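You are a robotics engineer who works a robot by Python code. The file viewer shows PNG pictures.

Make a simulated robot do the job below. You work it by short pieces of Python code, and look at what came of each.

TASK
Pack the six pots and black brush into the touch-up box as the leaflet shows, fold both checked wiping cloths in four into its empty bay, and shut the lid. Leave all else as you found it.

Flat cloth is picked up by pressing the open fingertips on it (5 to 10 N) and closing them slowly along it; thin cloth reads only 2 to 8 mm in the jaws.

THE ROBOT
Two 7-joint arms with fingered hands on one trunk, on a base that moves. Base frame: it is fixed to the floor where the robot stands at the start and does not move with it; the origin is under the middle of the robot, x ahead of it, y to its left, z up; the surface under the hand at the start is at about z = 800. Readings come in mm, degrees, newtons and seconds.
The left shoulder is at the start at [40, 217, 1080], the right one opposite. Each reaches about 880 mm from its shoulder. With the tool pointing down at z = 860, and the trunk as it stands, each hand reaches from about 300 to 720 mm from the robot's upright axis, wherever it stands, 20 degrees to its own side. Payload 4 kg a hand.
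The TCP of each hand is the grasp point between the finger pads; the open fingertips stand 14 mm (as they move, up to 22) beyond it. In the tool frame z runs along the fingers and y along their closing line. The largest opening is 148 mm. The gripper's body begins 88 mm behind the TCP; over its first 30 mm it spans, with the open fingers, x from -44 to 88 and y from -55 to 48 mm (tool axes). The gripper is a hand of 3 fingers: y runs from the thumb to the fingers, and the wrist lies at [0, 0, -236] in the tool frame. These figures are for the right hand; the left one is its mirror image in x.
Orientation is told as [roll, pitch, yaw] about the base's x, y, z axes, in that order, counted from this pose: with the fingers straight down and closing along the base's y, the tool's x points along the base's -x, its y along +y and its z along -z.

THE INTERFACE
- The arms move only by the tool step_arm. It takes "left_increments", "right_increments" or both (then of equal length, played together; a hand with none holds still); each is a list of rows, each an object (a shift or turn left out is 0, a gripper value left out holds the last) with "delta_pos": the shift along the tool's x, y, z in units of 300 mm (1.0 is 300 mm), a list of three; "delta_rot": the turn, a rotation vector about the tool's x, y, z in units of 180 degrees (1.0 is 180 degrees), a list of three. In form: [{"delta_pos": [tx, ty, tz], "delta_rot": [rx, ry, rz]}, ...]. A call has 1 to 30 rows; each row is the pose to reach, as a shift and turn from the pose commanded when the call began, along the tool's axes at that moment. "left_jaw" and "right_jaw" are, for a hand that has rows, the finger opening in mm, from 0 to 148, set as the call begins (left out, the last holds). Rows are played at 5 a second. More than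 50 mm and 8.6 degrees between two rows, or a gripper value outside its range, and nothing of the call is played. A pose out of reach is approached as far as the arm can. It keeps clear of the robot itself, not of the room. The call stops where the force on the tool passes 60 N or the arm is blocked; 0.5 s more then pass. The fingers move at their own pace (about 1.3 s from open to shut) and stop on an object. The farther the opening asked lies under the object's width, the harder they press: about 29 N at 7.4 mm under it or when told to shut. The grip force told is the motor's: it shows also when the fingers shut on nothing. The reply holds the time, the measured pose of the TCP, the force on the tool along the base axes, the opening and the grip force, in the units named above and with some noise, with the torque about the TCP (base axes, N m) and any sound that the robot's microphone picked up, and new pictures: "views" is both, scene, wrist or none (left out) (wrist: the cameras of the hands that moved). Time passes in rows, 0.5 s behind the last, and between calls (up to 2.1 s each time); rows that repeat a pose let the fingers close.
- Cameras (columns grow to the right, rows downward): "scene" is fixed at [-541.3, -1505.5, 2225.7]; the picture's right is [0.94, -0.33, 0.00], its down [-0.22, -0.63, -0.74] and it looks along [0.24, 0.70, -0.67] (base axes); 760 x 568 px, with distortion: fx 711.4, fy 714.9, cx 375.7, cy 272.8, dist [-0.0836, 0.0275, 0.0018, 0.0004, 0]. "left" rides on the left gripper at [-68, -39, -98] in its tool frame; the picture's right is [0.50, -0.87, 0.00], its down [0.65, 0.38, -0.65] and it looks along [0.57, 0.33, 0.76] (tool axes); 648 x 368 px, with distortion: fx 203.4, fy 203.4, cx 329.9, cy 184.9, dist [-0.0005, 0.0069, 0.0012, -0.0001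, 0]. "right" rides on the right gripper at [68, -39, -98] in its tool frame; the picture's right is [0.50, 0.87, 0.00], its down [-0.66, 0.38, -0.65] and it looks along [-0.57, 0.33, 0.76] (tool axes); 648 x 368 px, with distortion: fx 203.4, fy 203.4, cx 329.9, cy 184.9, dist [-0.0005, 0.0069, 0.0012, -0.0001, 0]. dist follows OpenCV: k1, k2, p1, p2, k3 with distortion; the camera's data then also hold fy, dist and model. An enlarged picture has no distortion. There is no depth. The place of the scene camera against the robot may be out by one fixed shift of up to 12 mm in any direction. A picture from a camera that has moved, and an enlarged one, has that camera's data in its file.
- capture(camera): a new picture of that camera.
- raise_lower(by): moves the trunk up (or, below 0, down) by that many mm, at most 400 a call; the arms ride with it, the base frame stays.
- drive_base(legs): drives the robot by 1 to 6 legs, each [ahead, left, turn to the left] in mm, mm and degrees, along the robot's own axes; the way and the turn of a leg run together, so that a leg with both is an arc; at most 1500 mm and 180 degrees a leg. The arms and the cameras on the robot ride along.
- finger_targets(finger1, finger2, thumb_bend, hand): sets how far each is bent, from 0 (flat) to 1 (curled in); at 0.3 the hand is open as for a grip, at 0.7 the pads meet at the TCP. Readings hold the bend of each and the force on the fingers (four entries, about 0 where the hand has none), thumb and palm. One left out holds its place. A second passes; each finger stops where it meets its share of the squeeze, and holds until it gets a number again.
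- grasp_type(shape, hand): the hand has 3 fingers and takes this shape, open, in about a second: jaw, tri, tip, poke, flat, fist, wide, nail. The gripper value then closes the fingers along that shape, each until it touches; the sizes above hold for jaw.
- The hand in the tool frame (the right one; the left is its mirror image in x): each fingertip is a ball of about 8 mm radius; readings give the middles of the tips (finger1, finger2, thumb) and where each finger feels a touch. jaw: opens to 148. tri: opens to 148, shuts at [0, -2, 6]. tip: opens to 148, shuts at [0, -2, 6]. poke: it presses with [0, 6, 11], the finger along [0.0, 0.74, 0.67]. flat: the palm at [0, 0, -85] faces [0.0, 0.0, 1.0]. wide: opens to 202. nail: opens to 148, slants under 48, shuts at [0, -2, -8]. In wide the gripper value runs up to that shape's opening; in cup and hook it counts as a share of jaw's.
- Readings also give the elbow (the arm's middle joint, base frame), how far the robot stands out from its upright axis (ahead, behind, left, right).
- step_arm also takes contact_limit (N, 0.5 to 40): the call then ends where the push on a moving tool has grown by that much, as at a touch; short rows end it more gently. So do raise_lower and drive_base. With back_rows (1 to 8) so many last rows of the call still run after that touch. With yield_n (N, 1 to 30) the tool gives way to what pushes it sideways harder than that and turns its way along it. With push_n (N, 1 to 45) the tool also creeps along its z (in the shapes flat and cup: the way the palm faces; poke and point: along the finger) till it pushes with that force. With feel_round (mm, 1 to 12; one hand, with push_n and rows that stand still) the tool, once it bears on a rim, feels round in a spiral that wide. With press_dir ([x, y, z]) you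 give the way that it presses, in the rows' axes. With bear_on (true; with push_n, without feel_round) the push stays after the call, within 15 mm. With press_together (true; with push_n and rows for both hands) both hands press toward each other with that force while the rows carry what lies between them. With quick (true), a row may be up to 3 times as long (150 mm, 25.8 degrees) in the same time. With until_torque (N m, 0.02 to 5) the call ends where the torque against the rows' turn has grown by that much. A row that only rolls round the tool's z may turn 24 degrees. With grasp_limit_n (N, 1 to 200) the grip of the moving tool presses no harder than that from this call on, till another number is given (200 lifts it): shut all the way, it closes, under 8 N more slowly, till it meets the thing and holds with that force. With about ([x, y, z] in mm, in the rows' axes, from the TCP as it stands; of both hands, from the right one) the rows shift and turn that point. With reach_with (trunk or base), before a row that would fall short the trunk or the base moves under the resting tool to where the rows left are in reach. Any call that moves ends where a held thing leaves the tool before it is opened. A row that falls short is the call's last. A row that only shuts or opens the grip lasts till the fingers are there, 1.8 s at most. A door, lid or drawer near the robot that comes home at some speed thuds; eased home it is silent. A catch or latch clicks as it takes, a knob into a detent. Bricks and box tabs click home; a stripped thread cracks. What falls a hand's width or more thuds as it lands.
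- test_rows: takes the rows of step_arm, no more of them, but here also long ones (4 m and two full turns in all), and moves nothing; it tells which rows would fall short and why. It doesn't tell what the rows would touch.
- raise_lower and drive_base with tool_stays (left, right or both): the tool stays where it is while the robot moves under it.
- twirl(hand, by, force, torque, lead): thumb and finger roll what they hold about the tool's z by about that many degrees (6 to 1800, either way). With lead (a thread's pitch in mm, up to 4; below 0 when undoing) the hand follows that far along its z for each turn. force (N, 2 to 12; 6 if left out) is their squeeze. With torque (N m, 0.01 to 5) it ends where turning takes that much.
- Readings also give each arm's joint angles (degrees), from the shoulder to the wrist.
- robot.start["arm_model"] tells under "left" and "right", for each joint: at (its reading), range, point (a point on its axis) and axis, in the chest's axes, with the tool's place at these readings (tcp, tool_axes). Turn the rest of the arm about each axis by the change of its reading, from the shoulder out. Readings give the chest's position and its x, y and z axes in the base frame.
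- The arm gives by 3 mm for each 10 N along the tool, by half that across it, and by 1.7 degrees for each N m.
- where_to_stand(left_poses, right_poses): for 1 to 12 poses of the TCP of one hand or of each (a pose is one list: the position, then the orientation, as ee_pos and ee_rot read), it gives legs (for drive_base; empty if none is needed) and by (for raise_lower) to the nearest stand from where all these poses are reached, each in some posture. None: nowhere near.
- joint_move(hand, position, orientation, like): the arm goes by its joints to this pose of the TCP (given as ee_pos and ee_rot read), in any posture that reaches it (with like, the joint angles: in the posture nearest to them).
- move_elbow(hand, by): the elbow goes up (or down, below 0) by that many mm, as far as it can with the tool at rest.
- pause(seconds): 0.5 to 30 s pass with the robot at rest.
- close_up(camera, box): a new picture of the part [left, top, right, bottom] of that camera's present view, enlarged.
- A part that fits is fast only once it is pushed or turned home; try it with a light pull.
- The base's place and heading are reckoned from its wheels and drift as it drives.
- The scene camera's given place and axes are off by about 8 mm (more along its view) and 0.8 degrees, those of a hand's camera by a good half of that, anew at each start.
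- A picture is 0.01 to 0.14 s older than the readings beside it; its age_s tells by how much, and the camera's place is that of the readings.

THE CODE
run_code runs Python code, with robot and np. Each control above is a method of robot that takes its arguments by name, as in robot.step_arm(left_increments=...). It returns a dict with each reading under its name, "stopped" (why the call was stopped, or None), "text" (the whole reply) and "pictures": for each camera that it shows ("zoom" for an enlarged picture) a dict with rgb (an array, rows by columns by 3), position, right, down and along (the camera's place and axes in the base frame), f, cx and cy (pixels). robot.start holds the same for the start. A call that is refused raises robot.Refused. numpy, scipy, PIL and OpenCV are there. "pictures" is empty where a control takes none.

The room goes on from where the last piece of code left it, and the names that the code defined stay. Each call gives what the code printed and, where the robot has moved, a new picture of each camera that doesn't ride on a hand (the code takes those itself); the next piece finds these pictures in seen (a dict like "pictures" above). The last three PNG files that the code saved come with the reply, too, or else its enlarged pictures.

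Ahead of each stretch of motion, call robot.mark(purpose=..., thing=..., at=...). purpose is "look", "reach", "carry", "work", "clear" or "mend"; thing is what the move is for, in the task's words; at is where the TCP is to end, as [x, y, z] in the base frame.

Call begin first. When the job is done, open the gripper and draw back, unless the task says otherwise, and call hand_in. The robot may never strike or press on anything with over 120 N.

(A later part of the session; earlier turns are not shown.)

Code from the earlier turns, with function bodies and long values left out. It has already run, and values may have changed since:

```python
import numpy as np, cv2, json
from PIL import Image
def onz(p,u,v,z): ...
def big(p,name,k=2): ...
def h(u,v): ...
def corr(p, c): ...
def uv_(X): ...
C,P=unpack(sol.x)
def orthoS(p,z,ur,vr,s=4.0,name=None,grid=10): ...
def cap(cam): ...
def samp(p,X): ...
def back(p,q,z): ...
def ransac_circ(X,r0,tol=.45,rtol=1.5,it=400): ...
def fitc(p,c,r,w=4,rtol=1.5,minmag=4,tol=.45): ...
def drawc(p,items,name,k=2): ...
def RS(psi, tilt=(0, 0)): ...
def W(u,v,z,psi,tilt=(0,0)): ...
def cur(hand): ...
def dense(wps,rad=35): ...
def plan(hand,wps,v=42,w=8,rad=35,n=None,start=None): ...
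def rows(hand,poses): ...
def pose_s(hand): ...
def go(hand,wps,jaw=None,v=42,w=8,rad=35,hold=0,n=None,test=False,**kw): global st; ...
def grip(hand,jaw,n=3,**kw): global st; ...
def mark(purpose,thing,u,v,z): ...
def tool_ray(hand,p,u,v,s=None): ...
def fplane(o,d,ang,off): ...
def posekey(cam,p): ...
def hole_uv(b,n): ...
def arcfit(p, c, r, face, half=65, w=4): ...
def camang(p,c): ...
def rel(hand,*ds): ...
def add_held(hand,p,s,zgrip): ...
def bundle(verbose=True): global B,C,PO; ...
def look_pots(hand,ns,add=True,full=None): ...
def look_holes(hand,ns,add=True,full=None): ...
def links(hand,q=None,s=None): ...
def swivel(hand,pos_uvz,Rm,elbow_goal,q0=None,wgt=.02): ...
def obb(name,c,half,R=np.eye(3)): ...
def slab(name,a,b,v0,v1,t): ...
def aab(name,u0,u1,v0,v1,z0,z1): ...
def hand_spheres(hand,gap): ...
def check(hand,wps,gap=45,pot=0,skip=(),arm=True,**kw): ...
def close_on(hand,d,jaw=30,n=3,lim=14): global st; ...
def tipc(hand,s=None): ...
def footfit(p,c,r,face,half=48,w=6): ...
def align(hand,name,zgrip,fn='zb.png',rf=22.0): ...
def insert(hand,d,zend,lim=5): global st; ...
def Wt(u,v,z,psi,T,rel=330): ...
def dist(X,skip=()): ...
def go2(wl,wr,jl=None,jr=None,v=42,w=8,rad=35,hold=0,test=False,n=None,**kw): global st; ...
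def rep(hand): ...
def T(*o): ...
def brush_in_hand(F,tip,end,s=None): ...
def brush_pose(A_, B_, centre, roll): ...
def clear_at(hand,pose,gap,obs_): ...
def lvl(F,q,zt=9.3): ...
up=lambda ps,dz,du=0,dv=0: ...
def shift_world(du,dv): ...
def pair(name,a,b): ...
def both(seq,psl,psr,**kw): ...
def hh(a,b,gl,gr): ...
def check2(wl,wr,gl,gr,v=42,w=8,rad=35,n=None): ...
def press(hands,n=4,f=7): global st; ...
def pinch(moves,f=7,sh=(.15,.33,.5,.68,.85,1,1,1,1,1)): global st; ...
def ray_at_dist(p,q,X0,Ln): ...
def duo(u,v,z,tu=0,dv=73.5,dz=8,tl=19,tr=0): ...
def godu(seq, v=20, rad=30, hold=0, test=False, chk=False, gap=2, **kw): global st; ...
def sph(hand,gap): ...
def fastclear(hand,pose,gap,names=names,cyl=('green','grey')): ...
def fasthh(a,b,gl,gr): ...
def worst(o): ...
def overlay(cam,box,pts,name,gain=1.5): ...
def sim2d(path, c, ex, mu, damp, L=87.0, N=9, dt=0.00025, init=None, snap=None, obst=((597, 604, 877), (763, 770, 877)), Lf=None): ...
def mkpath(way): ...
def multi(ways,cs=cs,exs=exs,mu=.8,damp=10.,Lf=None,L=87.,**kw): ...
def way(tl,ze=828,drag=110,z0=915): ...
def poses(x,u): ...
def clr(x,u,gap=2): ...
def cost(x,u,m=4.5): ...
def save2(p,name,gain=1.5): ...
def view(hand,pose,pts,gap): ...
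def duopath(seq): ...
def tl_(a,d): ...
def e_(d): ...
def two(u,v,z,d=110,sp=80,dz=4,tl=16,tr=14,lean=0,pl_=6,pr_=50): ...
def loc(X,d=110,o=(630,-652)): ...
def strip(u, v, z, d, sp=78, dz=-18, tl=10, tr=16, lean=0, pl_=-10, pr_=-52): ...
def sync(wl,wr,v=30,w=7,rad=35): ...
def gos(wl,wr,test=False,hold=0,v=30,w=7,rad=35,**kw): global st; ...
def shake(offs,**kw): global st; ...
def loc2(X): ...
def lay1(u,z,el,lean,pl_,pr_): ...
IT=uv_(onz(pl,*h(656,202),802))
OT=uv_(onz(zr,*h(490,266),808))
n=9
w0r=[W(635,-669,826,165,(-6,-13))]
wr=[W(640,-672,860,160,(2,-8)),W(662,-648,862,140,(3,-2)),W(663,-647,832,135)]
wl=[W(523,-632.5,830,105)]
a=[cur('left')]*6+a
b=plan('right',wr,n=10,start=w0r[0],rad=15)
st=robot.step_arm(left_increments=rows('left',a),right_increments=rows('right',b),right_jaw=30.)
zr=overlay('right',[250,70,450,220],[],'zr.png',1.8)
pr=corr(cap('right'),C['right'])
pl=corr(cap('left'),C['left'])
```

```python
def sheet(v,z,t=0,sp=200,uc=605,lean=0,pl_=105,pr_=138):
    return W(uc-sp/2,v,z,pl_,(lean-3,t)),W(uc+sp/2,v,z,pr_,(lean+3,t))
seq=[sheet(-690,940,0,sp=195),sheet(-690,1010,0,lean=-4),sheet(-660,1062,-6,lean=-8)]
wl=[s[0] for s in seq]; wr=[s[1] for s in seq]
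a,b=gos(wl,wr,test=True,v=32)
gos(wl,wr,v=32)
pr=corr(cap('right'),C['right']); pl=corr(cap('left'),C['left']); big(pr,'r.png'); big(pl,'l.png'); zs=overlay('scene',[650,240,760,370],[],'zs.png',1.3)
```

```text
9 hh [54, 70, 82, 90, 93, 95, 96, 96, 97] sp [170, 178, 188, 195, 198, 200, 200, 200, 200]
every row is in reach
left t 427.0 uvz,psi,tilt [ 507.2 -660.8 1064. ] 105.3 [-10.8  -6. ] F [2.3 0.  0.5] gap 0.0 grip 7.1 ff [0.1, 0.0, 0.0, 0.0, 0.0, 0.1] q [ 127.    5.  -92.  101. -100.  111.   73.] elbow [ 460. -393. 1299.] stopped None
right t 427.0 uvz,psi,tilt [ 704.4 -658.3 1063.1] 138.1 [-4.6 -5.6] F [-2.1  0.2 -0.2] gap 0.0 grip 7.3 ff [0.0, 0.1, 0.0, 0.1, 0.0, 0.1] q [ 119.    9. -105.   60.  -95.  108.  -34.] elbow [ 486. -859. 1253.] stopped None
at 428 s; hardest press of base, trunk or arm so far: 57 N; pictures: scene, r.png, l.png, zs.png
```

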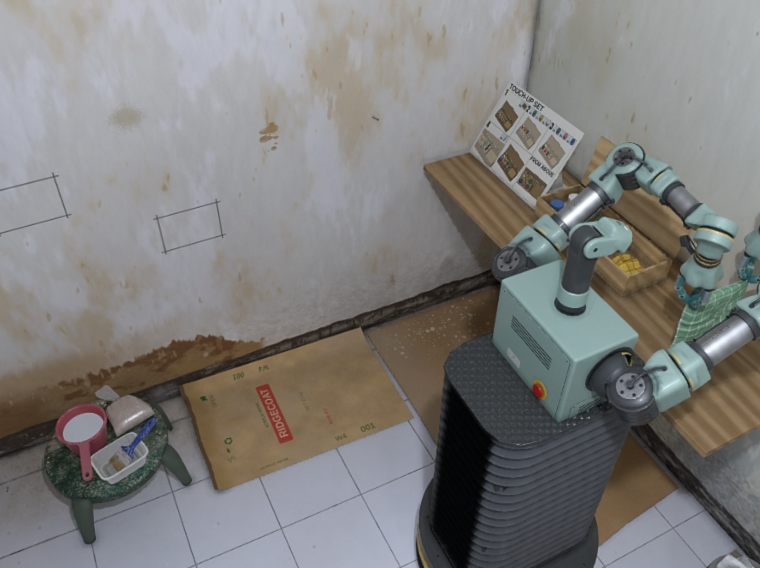

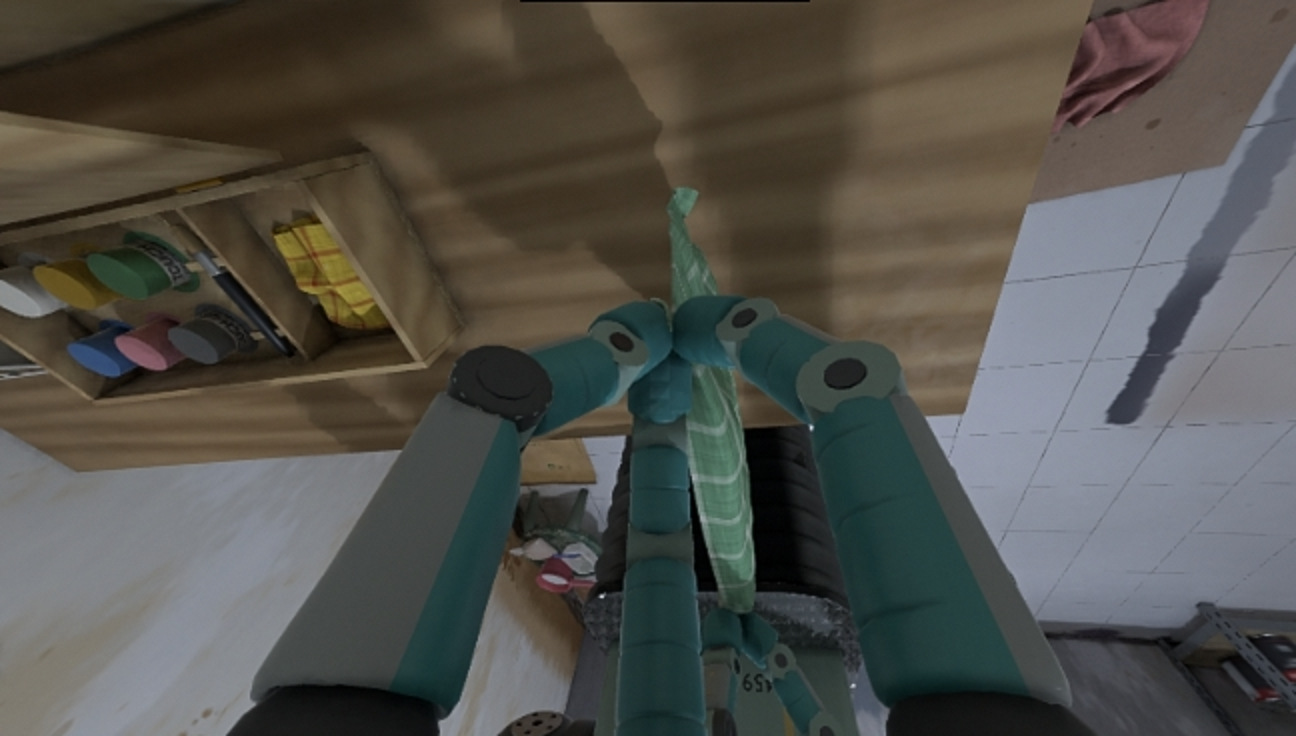

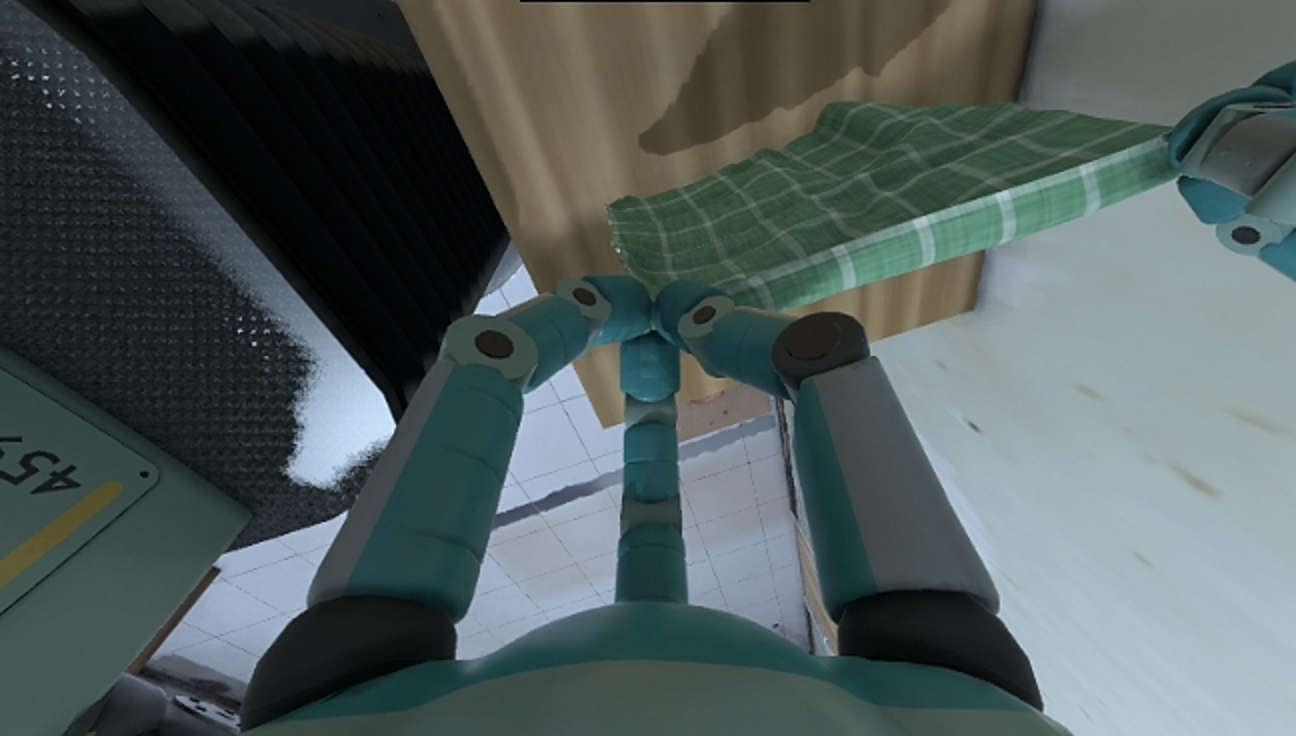

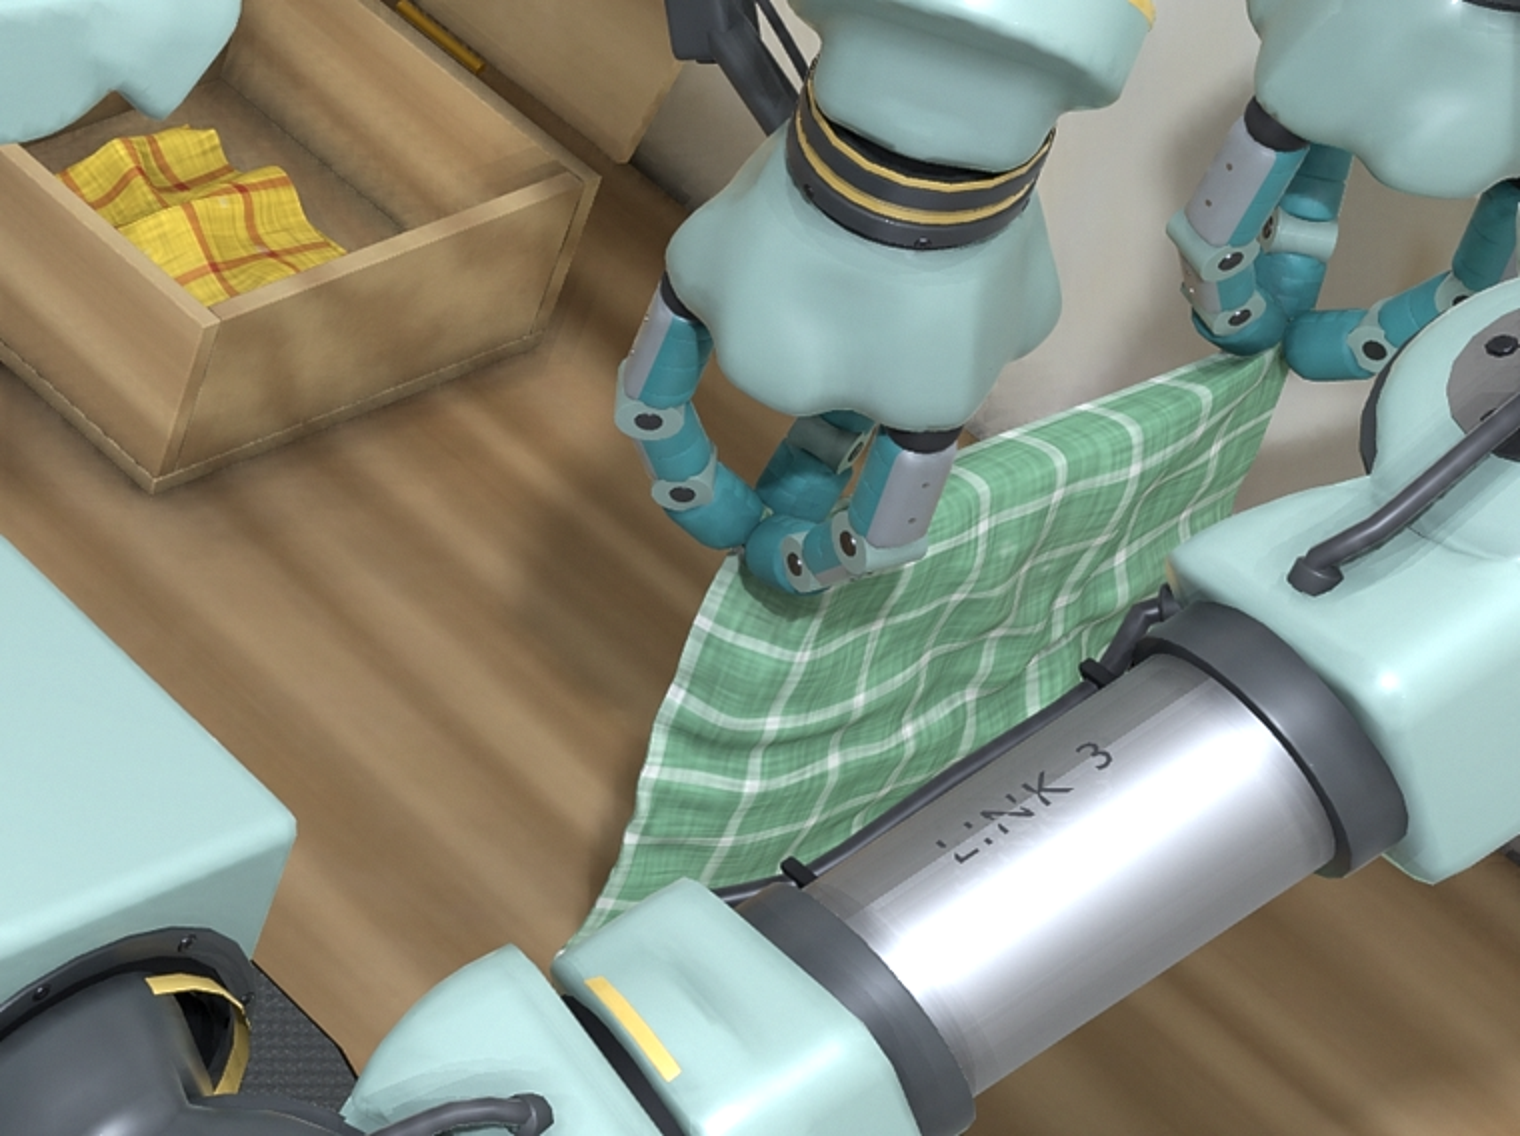

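```python
zl=overlay('left',[285,80,365,140],[],'zl.png',2.0); zl2=overlay('left',[385,30,465,90],[],'zl2.png',2.0); zr=overlay('right',[305,80,385,150],[],'zr.png',2.2)
print('IB',[uv_(onz(pl,*h(608,207),z)).round() for z in (830,845,860)],'OB',T((pl,(828,103)),(pr,(685,188))))
```

```text
IB [array([ 504., -664.,  830.]), array([ 504., -661.,  845.]), array([ 504., -658.,  860.])] OB (array([ 699.6, -645.9,  807.5]), [0.1, 0.1])
at 432 s; hardest press of base, trunk or arm so far: 57 N; pictures: zl.png, zl2.png, zr.png
```

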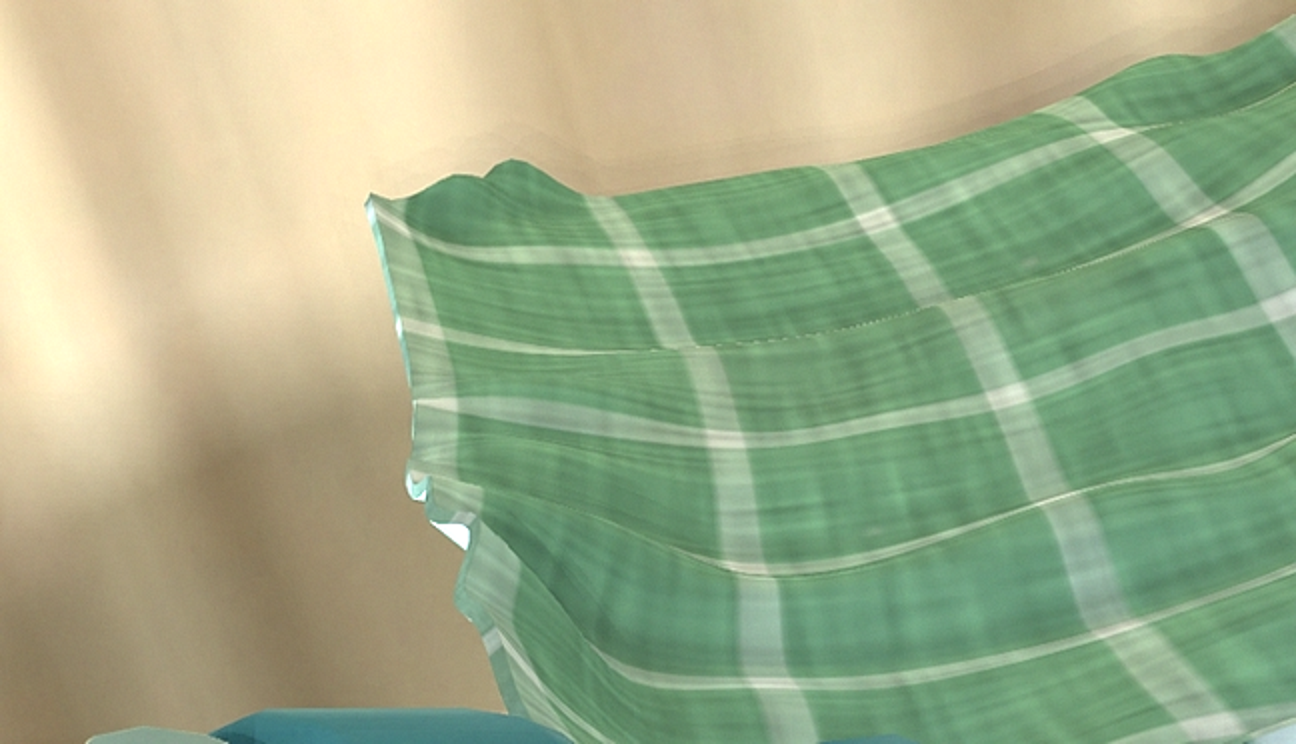

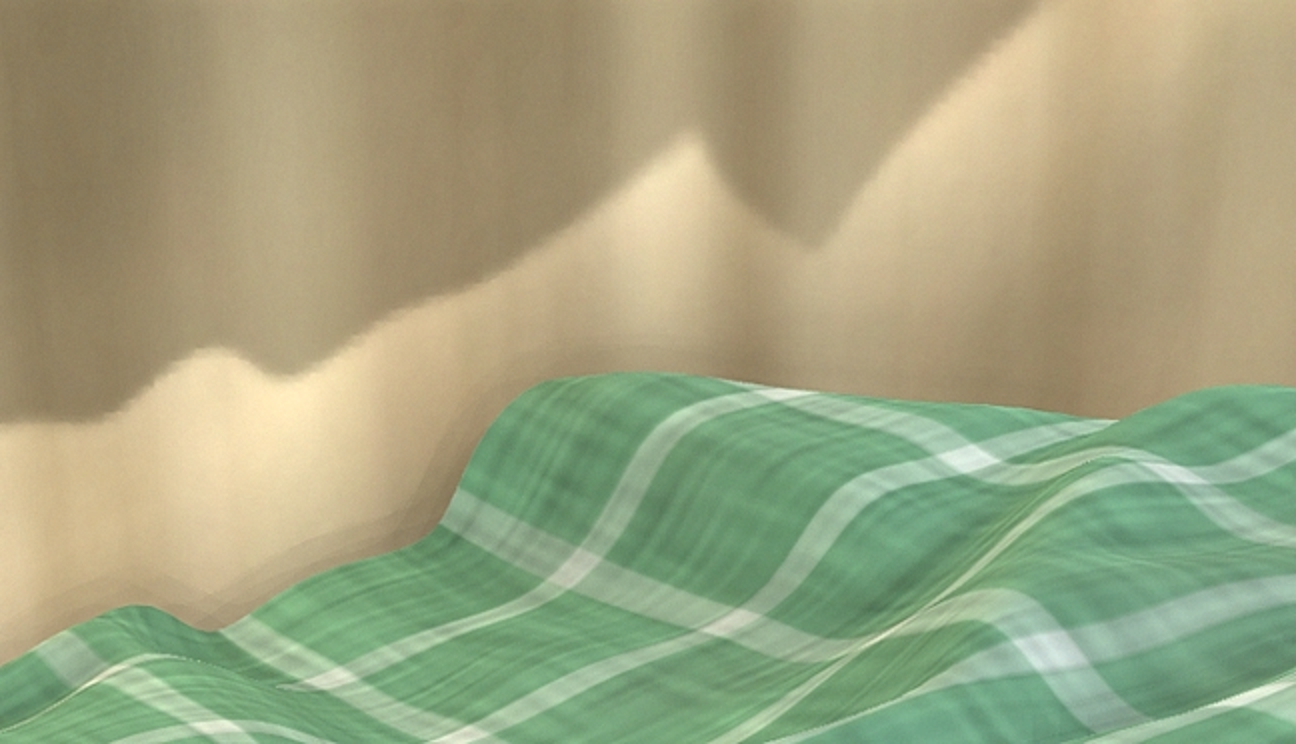

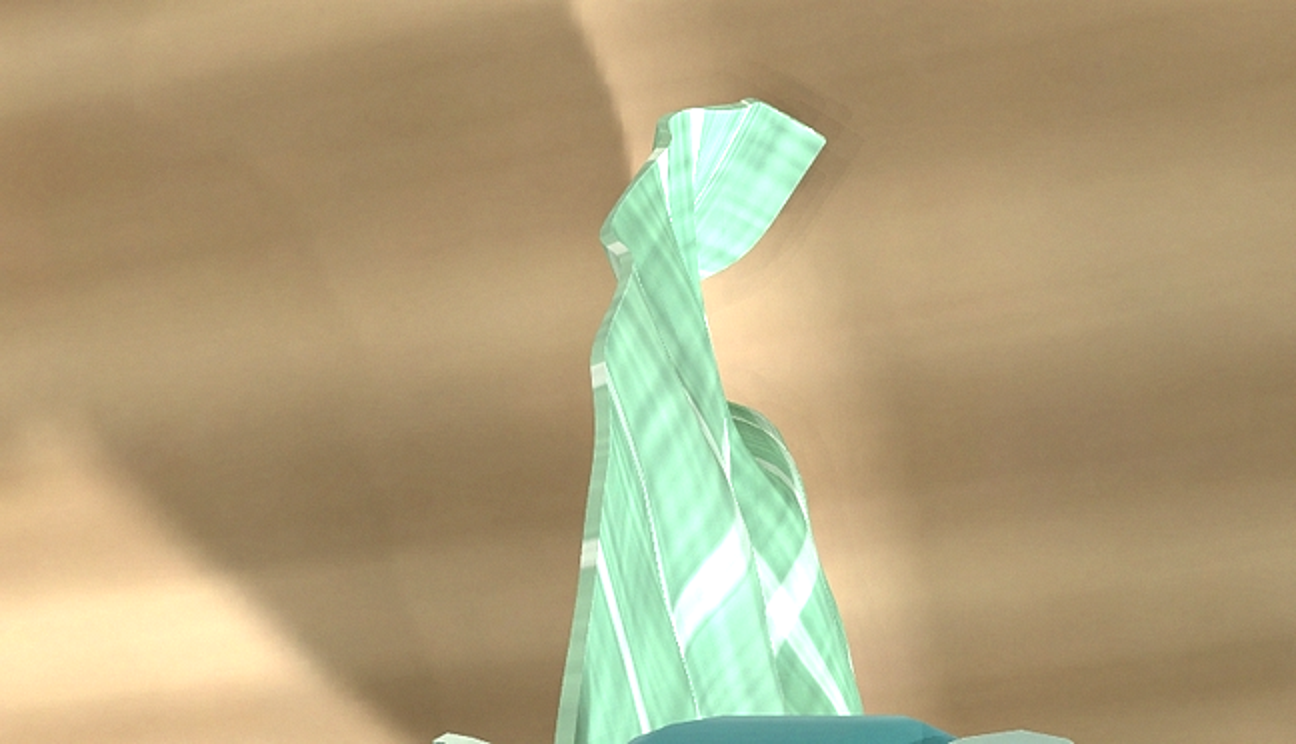

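```python
print('IB shadow',uv_(onz(pl,*h(640,140),800)).round(),'hem shadow',[uv_(onz(pl,*h(*q),800)).round() for q in ((665,155),(780,112),(878,76))])
for nme,q in [('hem c1',(600,197)),('hem c2',(845,165))]: print(nme,[uv_(onz(zl,*h(*q),z)).round() for z in (815,830,845)])
print('OB tip',[uv_(onz(zr,*h(825,140),z)).round() for z in (815,830,845)])
k=dict(sp=196)
seq=[sheet(-735,1062,-2,lean=-8,**k),sheet(-762,1040,6,lean=-7,**k),sheet(-742,1005,12,lean=-5,**k),sheet(-688,952,10,lean=-2,**k),sheet(-642,908,0,**k)]
wl=[s[0] for s in seq]; wr=[s[1] for s in seq]
a,b=gos(wl,wr,test=True,v=22,rad=25)
```

```text
IB shadow [ 545. -629.  800.] hem shadow [array([ 562., -645.,  800.]), array([ 663., -642.,  800.]), array([ 746., -640.,  800.])]
hem c1 [array([ 535., -664.,  815.]), array([ 534., -661.,  830.]), array([ 532., -658.,  845.])]
hem c2 [array([ 568., -669.,  815.]), array([ 565., -666.,  830.]), array([ 563., -663.,  845.])]
OB tip [array([ 696., -676.,  815.]), array([ 700., -677.,  830.]), array([ 703., -677.,  845.])]
15 hh [94, 94, 93, 93, 92, 92, 92, 91, 91, 91, 91, 91, 91, 91, 91] sp [197, 197, 196, 196, 196, 196, 196, 196, 196, 196, 196, 196, 196, 196, 196]
every row is in reach
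at 433 s; hardest press of base, trunk or arm so far: 57 N; pictures: scene
```

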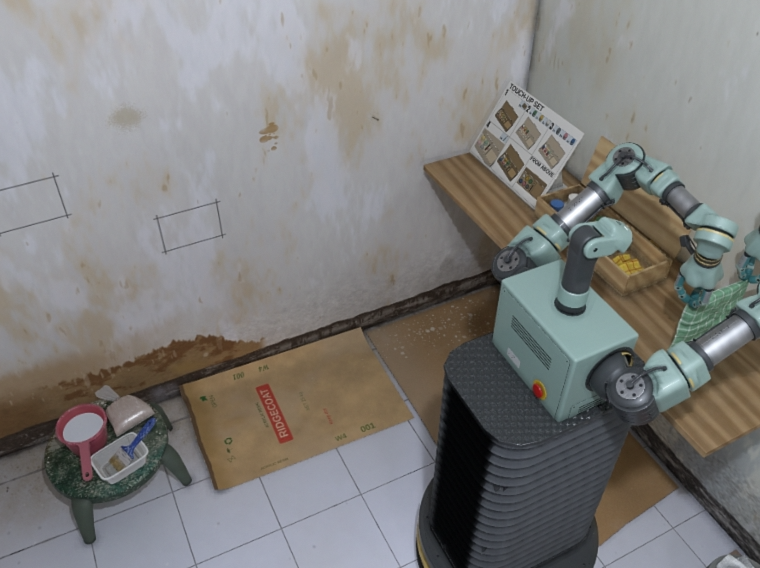

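```python
seq=[sheet(-740,1060,-2,lean=-8,**k),sheet(-778,1034,6,lean=-7,**k),sheet(-757,1002,12,lean=-5,**k),sheet(-700,949,10,lean=-2,**k),sheet(-648,906,-2,**k)]
wl=[s[0] for s in seq]; wr=[s[1] for s in seq]
gos(wl,wr,v=22,rad=25)
pr=corr(cap('right'),C['right']); pl=corr(cap('left'),C['left']); big(pr,'r.png'); big(pl,'l.png')
pair('oL.png',orthoS(pl,802,(460,750),(-810,-620),s=3.3),orthoS(pr,802,(460,750),(-810,-620),s=3.3))
```

```text
left t 437.3 uvz,psi,tilt [ 505.2 -646.6  904. ] 104.7 [-3.  -1.9] F [2.6 0.1 0.1] gap 0.0 grip 8.0 ff [0.0, 0.0, 0.2, 0.0, 0.0, 0.0] q [ 107.    9.  -98.  111. -108.   97.   86.] elbow [ 517. -370. 1187.] stopped None
right t 437.3 uvz,psi,tilt [ 703.9 -647.3  904.4] 138.0 [ 3.  -2.2] F [-3.   0.3 -0.1] gap 0.0 grip 8.0 ff [0.1, 0.0, 0.0, 0.0, 0.1, 0.1] q [ 104.    7. -108.   61.  -98.  101.  -29.] elbow [ 523. -841. 1164.] stopped None
at 437 s; hardest press of base, trunk or arm so far: 57 N; pictures: scene, r.png, l.png, oL.png
```

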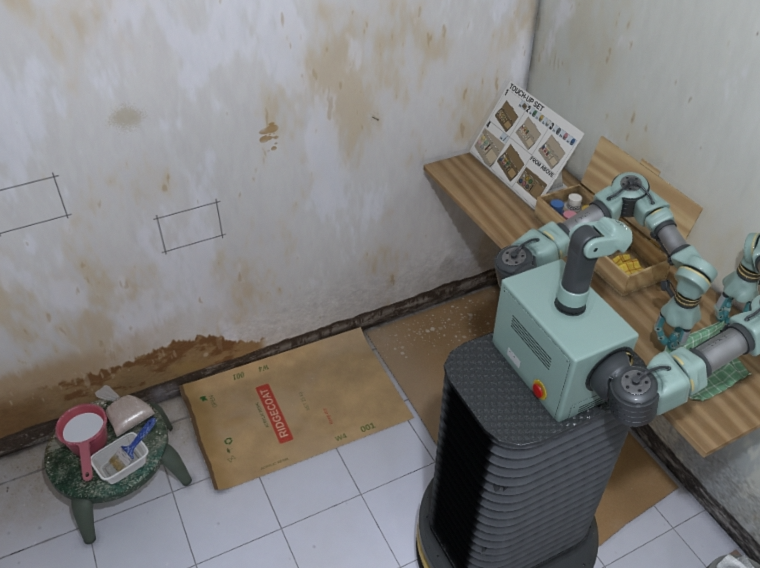

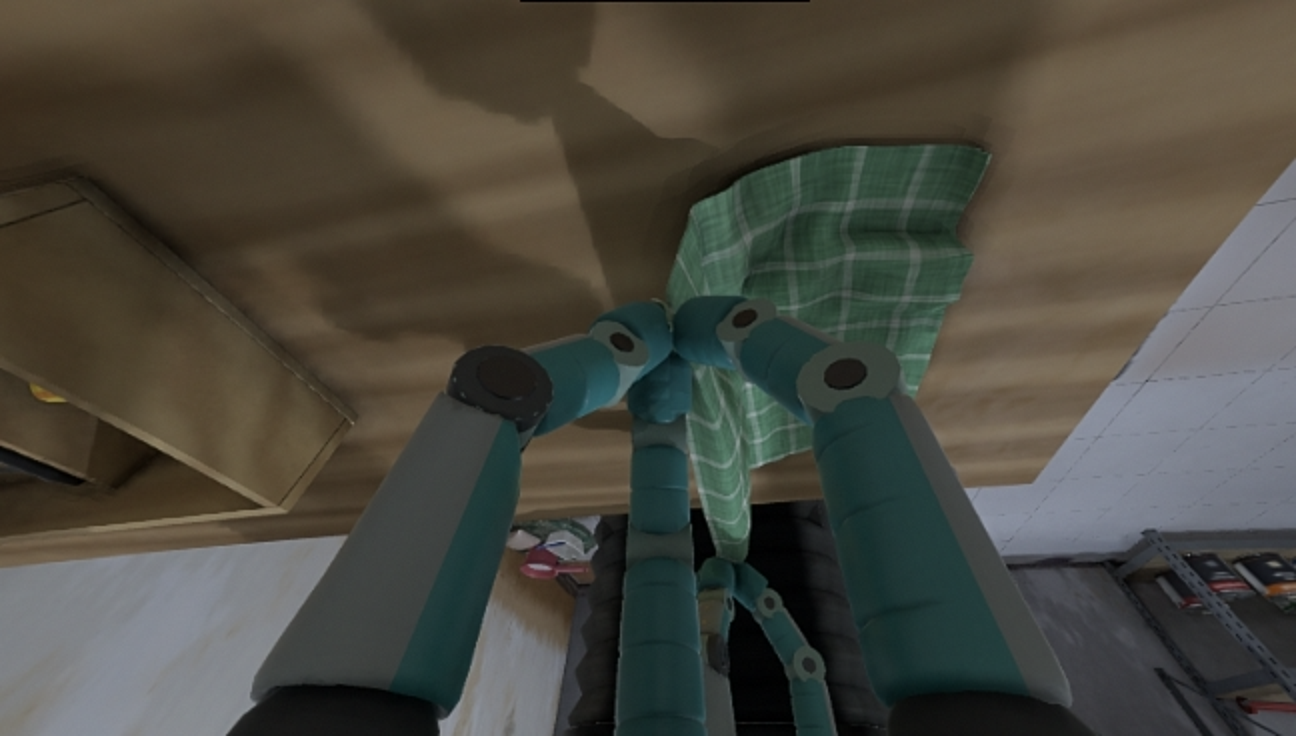

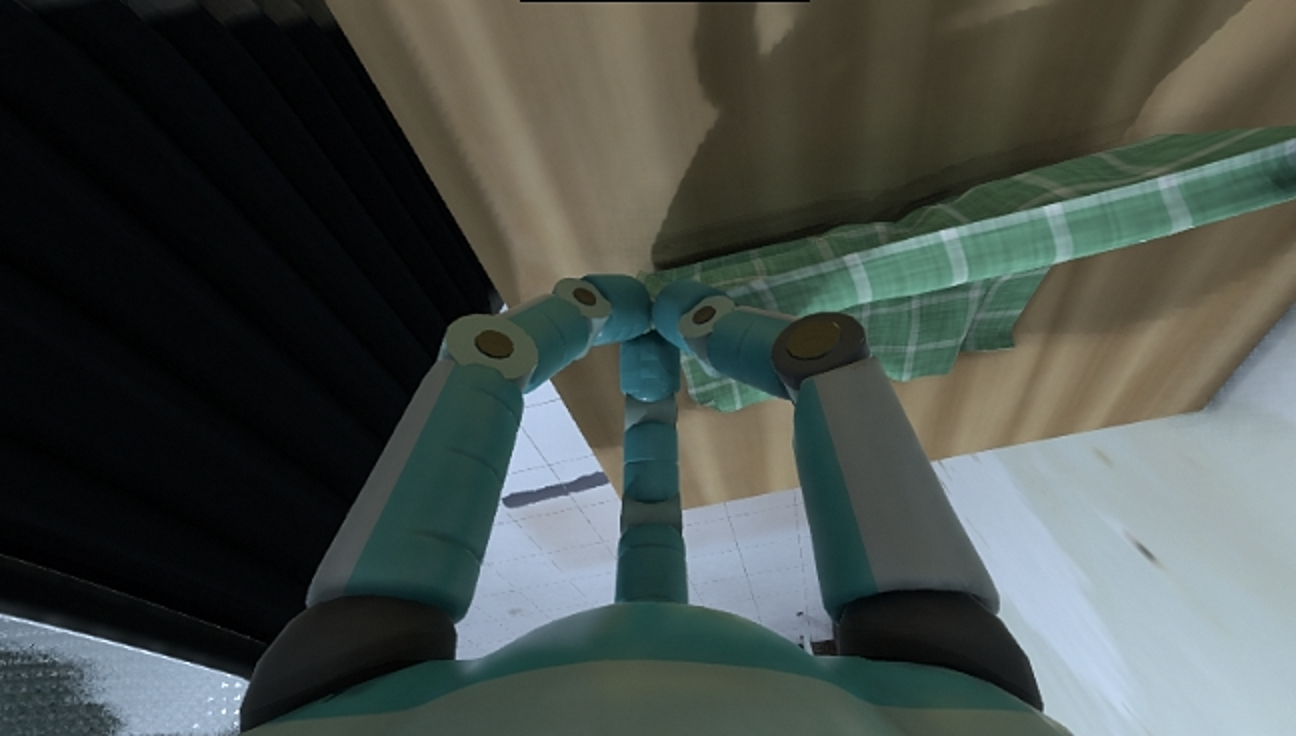

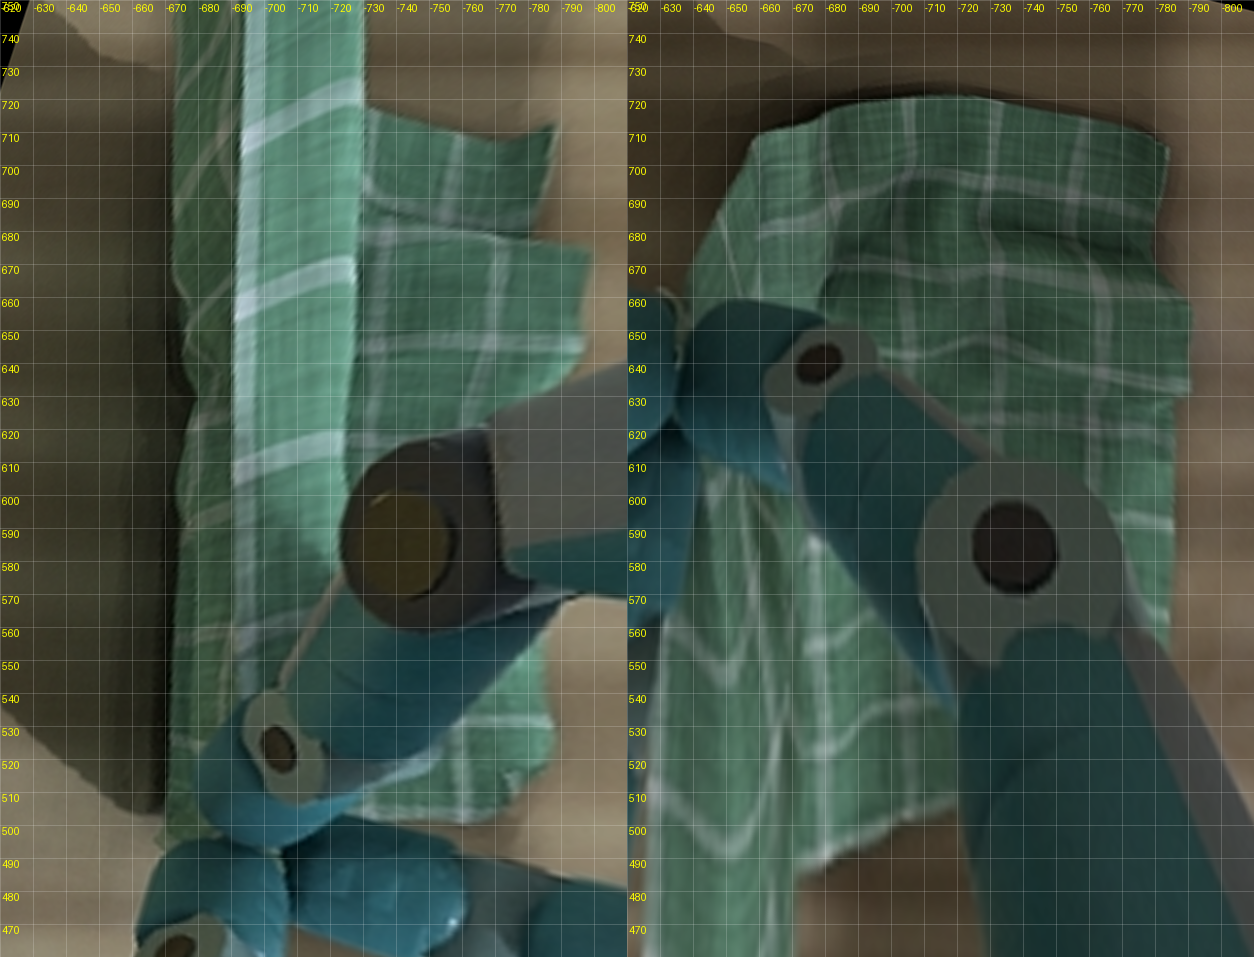

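```python
zl=overlay('left',[325,165,405,225],[],'zl0.png',1.7)
k=dict(sp=193,uc=604)
seq=[sheet(-680,902,-10,**k),sheet(-728,876,-20,**k),sheet(-762,842,-26,**k)]
wl=[s[0] for s in seq]; wr=[s[1] for s in seq]
a,b=gos(wl,wr,test=True,v=18,rad=25)
gos(wl,wr,v=18,rad=25)
pr=corr(cap('right'),C['right']); pl=corr(cap('left'),C['left']); pair('r.png',Image.fromarray(np.clip(pl['rgb']*1.3,0,255).astype(np.uint8)),Image.fromarray(np.clip(pr['rgb']*1.6,0,255).astype(np.uint8)))
pair('oL.png',orthoS(pl,806,(460,750),(-820,-630),s=3.3),orthoS(pr,806,(460,750),(-820,-630),s=3.3))
```

```text
10 hh [93, 91, 89, 88, 88, 88, 88, 88, 88, 88] sp [198, 195, 194, 193, 193, 193, 193, 193, 193, 193]
left hand would fall short: row 9, 10 (row 9: joint 2 at its end (1 is at the shoulder); short by 10.0 mm and 1.0 degrees; no clear posture reaches the last pose from here; it does with the base -71.0 mm ahead and -71.0 to the left; it does with the tool turned by [-11.0, -25.0, -12.0] degrees about the base axes; with reach_with the robot looks for a place from which the rows are in reach)
left t 439.7 uvz,psi,tilt [ 508.7 -750.8  852.5] 105.0 [ -2.8 -23.4] F [0.4 0.3 0.5] gap 0.0 grip 7.7 ff [0.0, 0.0, 0.1, 0.0, 0.0, 0.1] q [  93.  -22.  -96.   73. -139.  138.   57.] elbow [ 496. -559. 1093.] stopped None
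    ['left hand out of reach, approached as far as the arm can: row 9 (row 9: joint 2 at its end (1 is at the shoulder); short by 10.0 mm and 1.0 degrees)']
right t 439.7 uvz,psi,tilt [ 702.1 -758.9  847.7] 138.1 [  2.8 -24.3] F [-0.3  0.1 -0.1] gap 0.0 grip 7.6 ff [0.1, 0.1, 0.1, 0.1, 0.0, 0.0] q [ 92.  33. -97.  74. -90.  85. -37.] elbow [  484. -1003.  1083.] stopped None
    ['left hand out of reach, approached as far as the arm can: row 9 (row 9: joint 2 at its end (1 is at the shoulder); short by 10.0 mm and 1.0 degrees)']
at 440 s; hardest press of base, trunk or arm so far: 57 N; pictures: scene, zl0.png, r.png, oL.png
```

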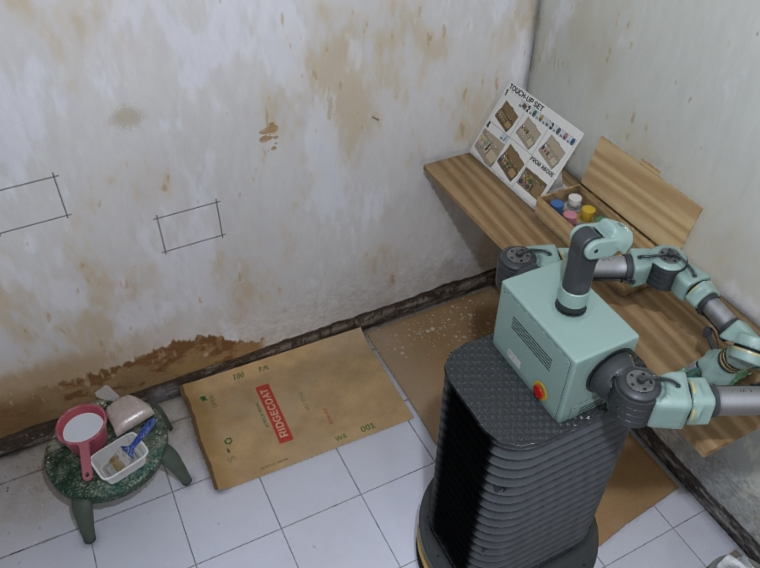

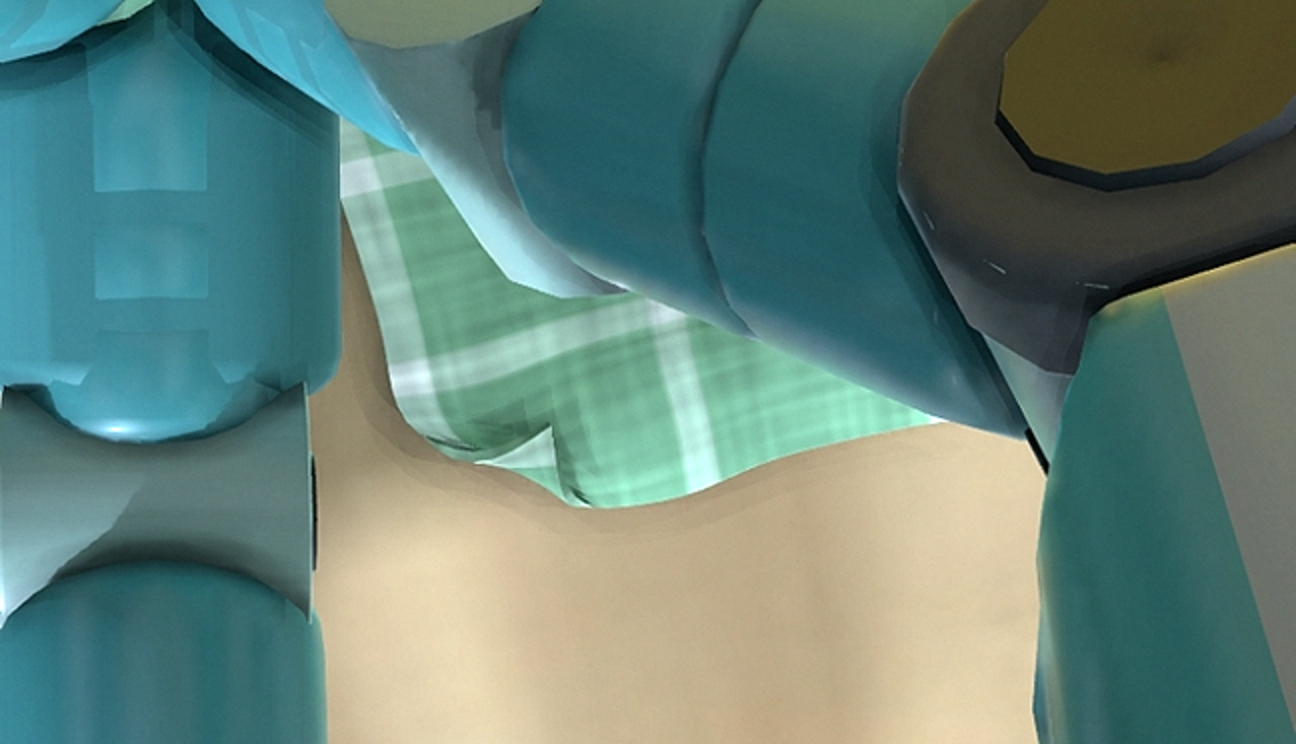

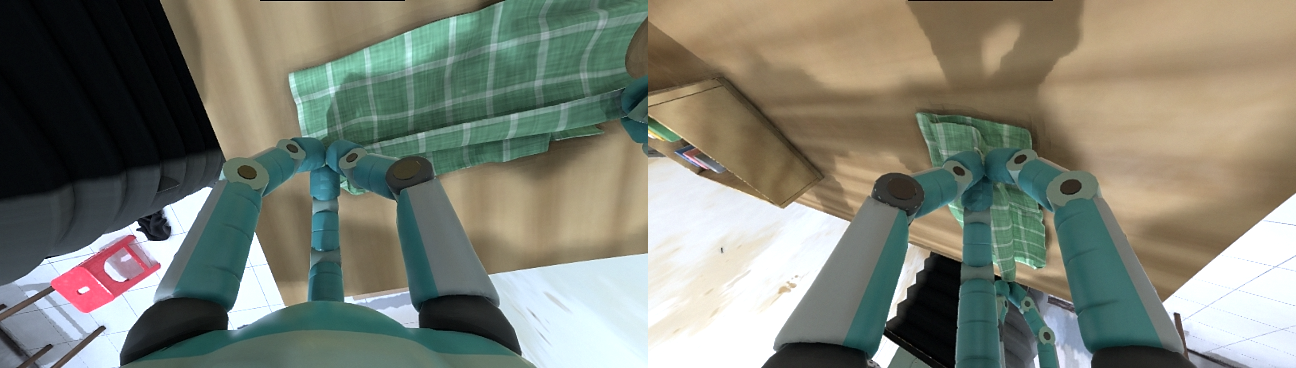

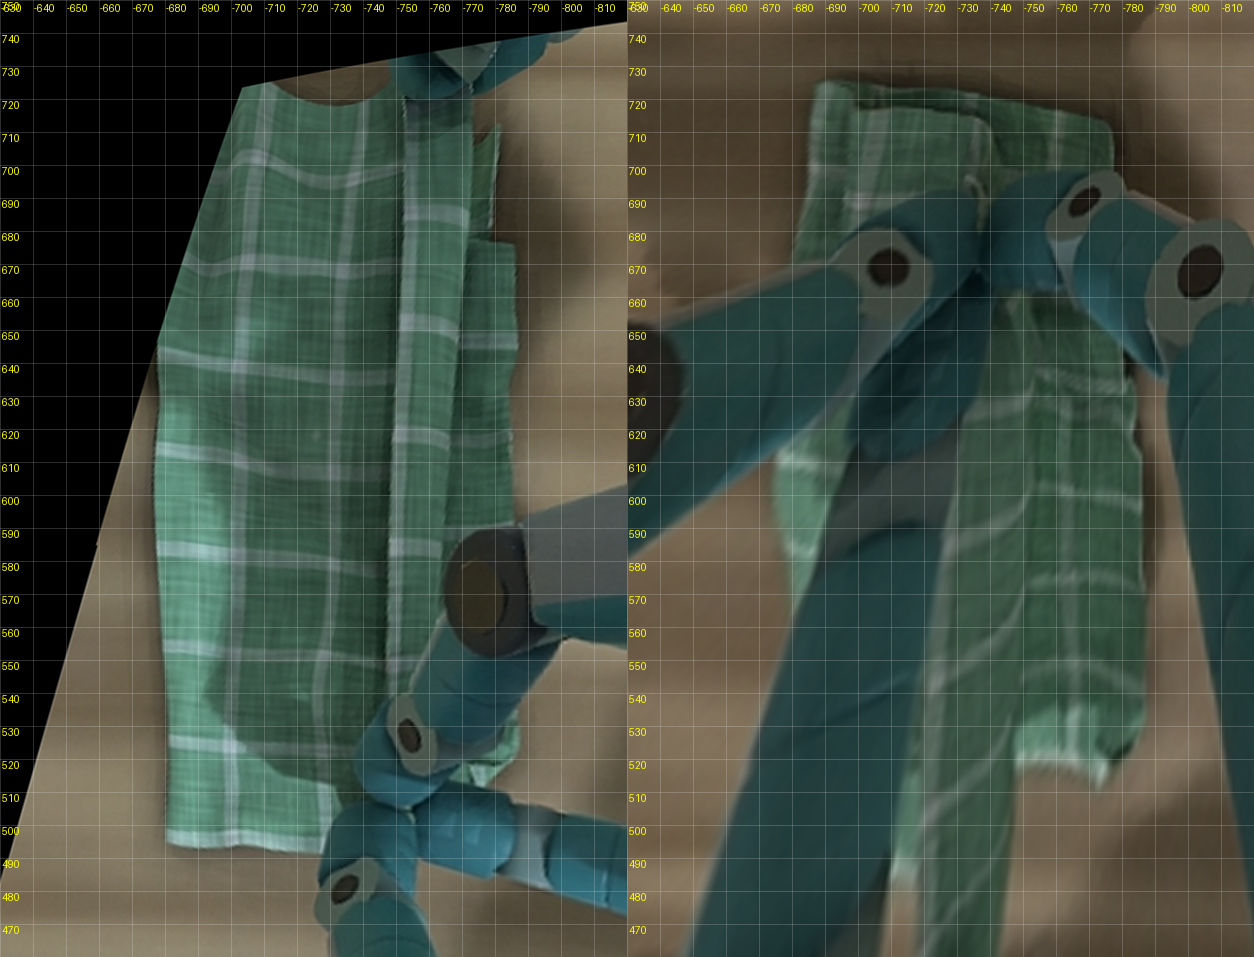

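```python
wl=[W(519,-766,823,105,(0,-3))]; wr=[W(700,-760,823,138,(0,-3))]
a,b=gos(wl,wr,test=True,v=14)
wl2=wl+[W(526,-800,824,105,(0,3)),W(528,-806,850,105,(0,5))]; wr2=wr+[W(693,-796,824,138,(0,3)),W(691,-802,850,138,(0,5))]
a,b=gos(wl2,wr2,test=True,v=14,rad=8)
zl=overlay('left',[270,90,430,210],[],'zl.png',1.6); zr=overlay('right',[250,90,420,290],[],'zr.png',1.9)
```

```text
5 hh [87, 82, 72, 65, 61] sp [192, 189, 185, 182, 181]
every row is in reach
10 hh [87, 83, 74, 64, 57, 52, 47, 45, 44, 43] sp [192, 189, 186, 182, 177, 172, 167, 165, 164, 163]
every row is in reach
at 443 s; hardest press of base, trunk or arm so far: 57 N; pictures: scene, zl.png, zr.png
```

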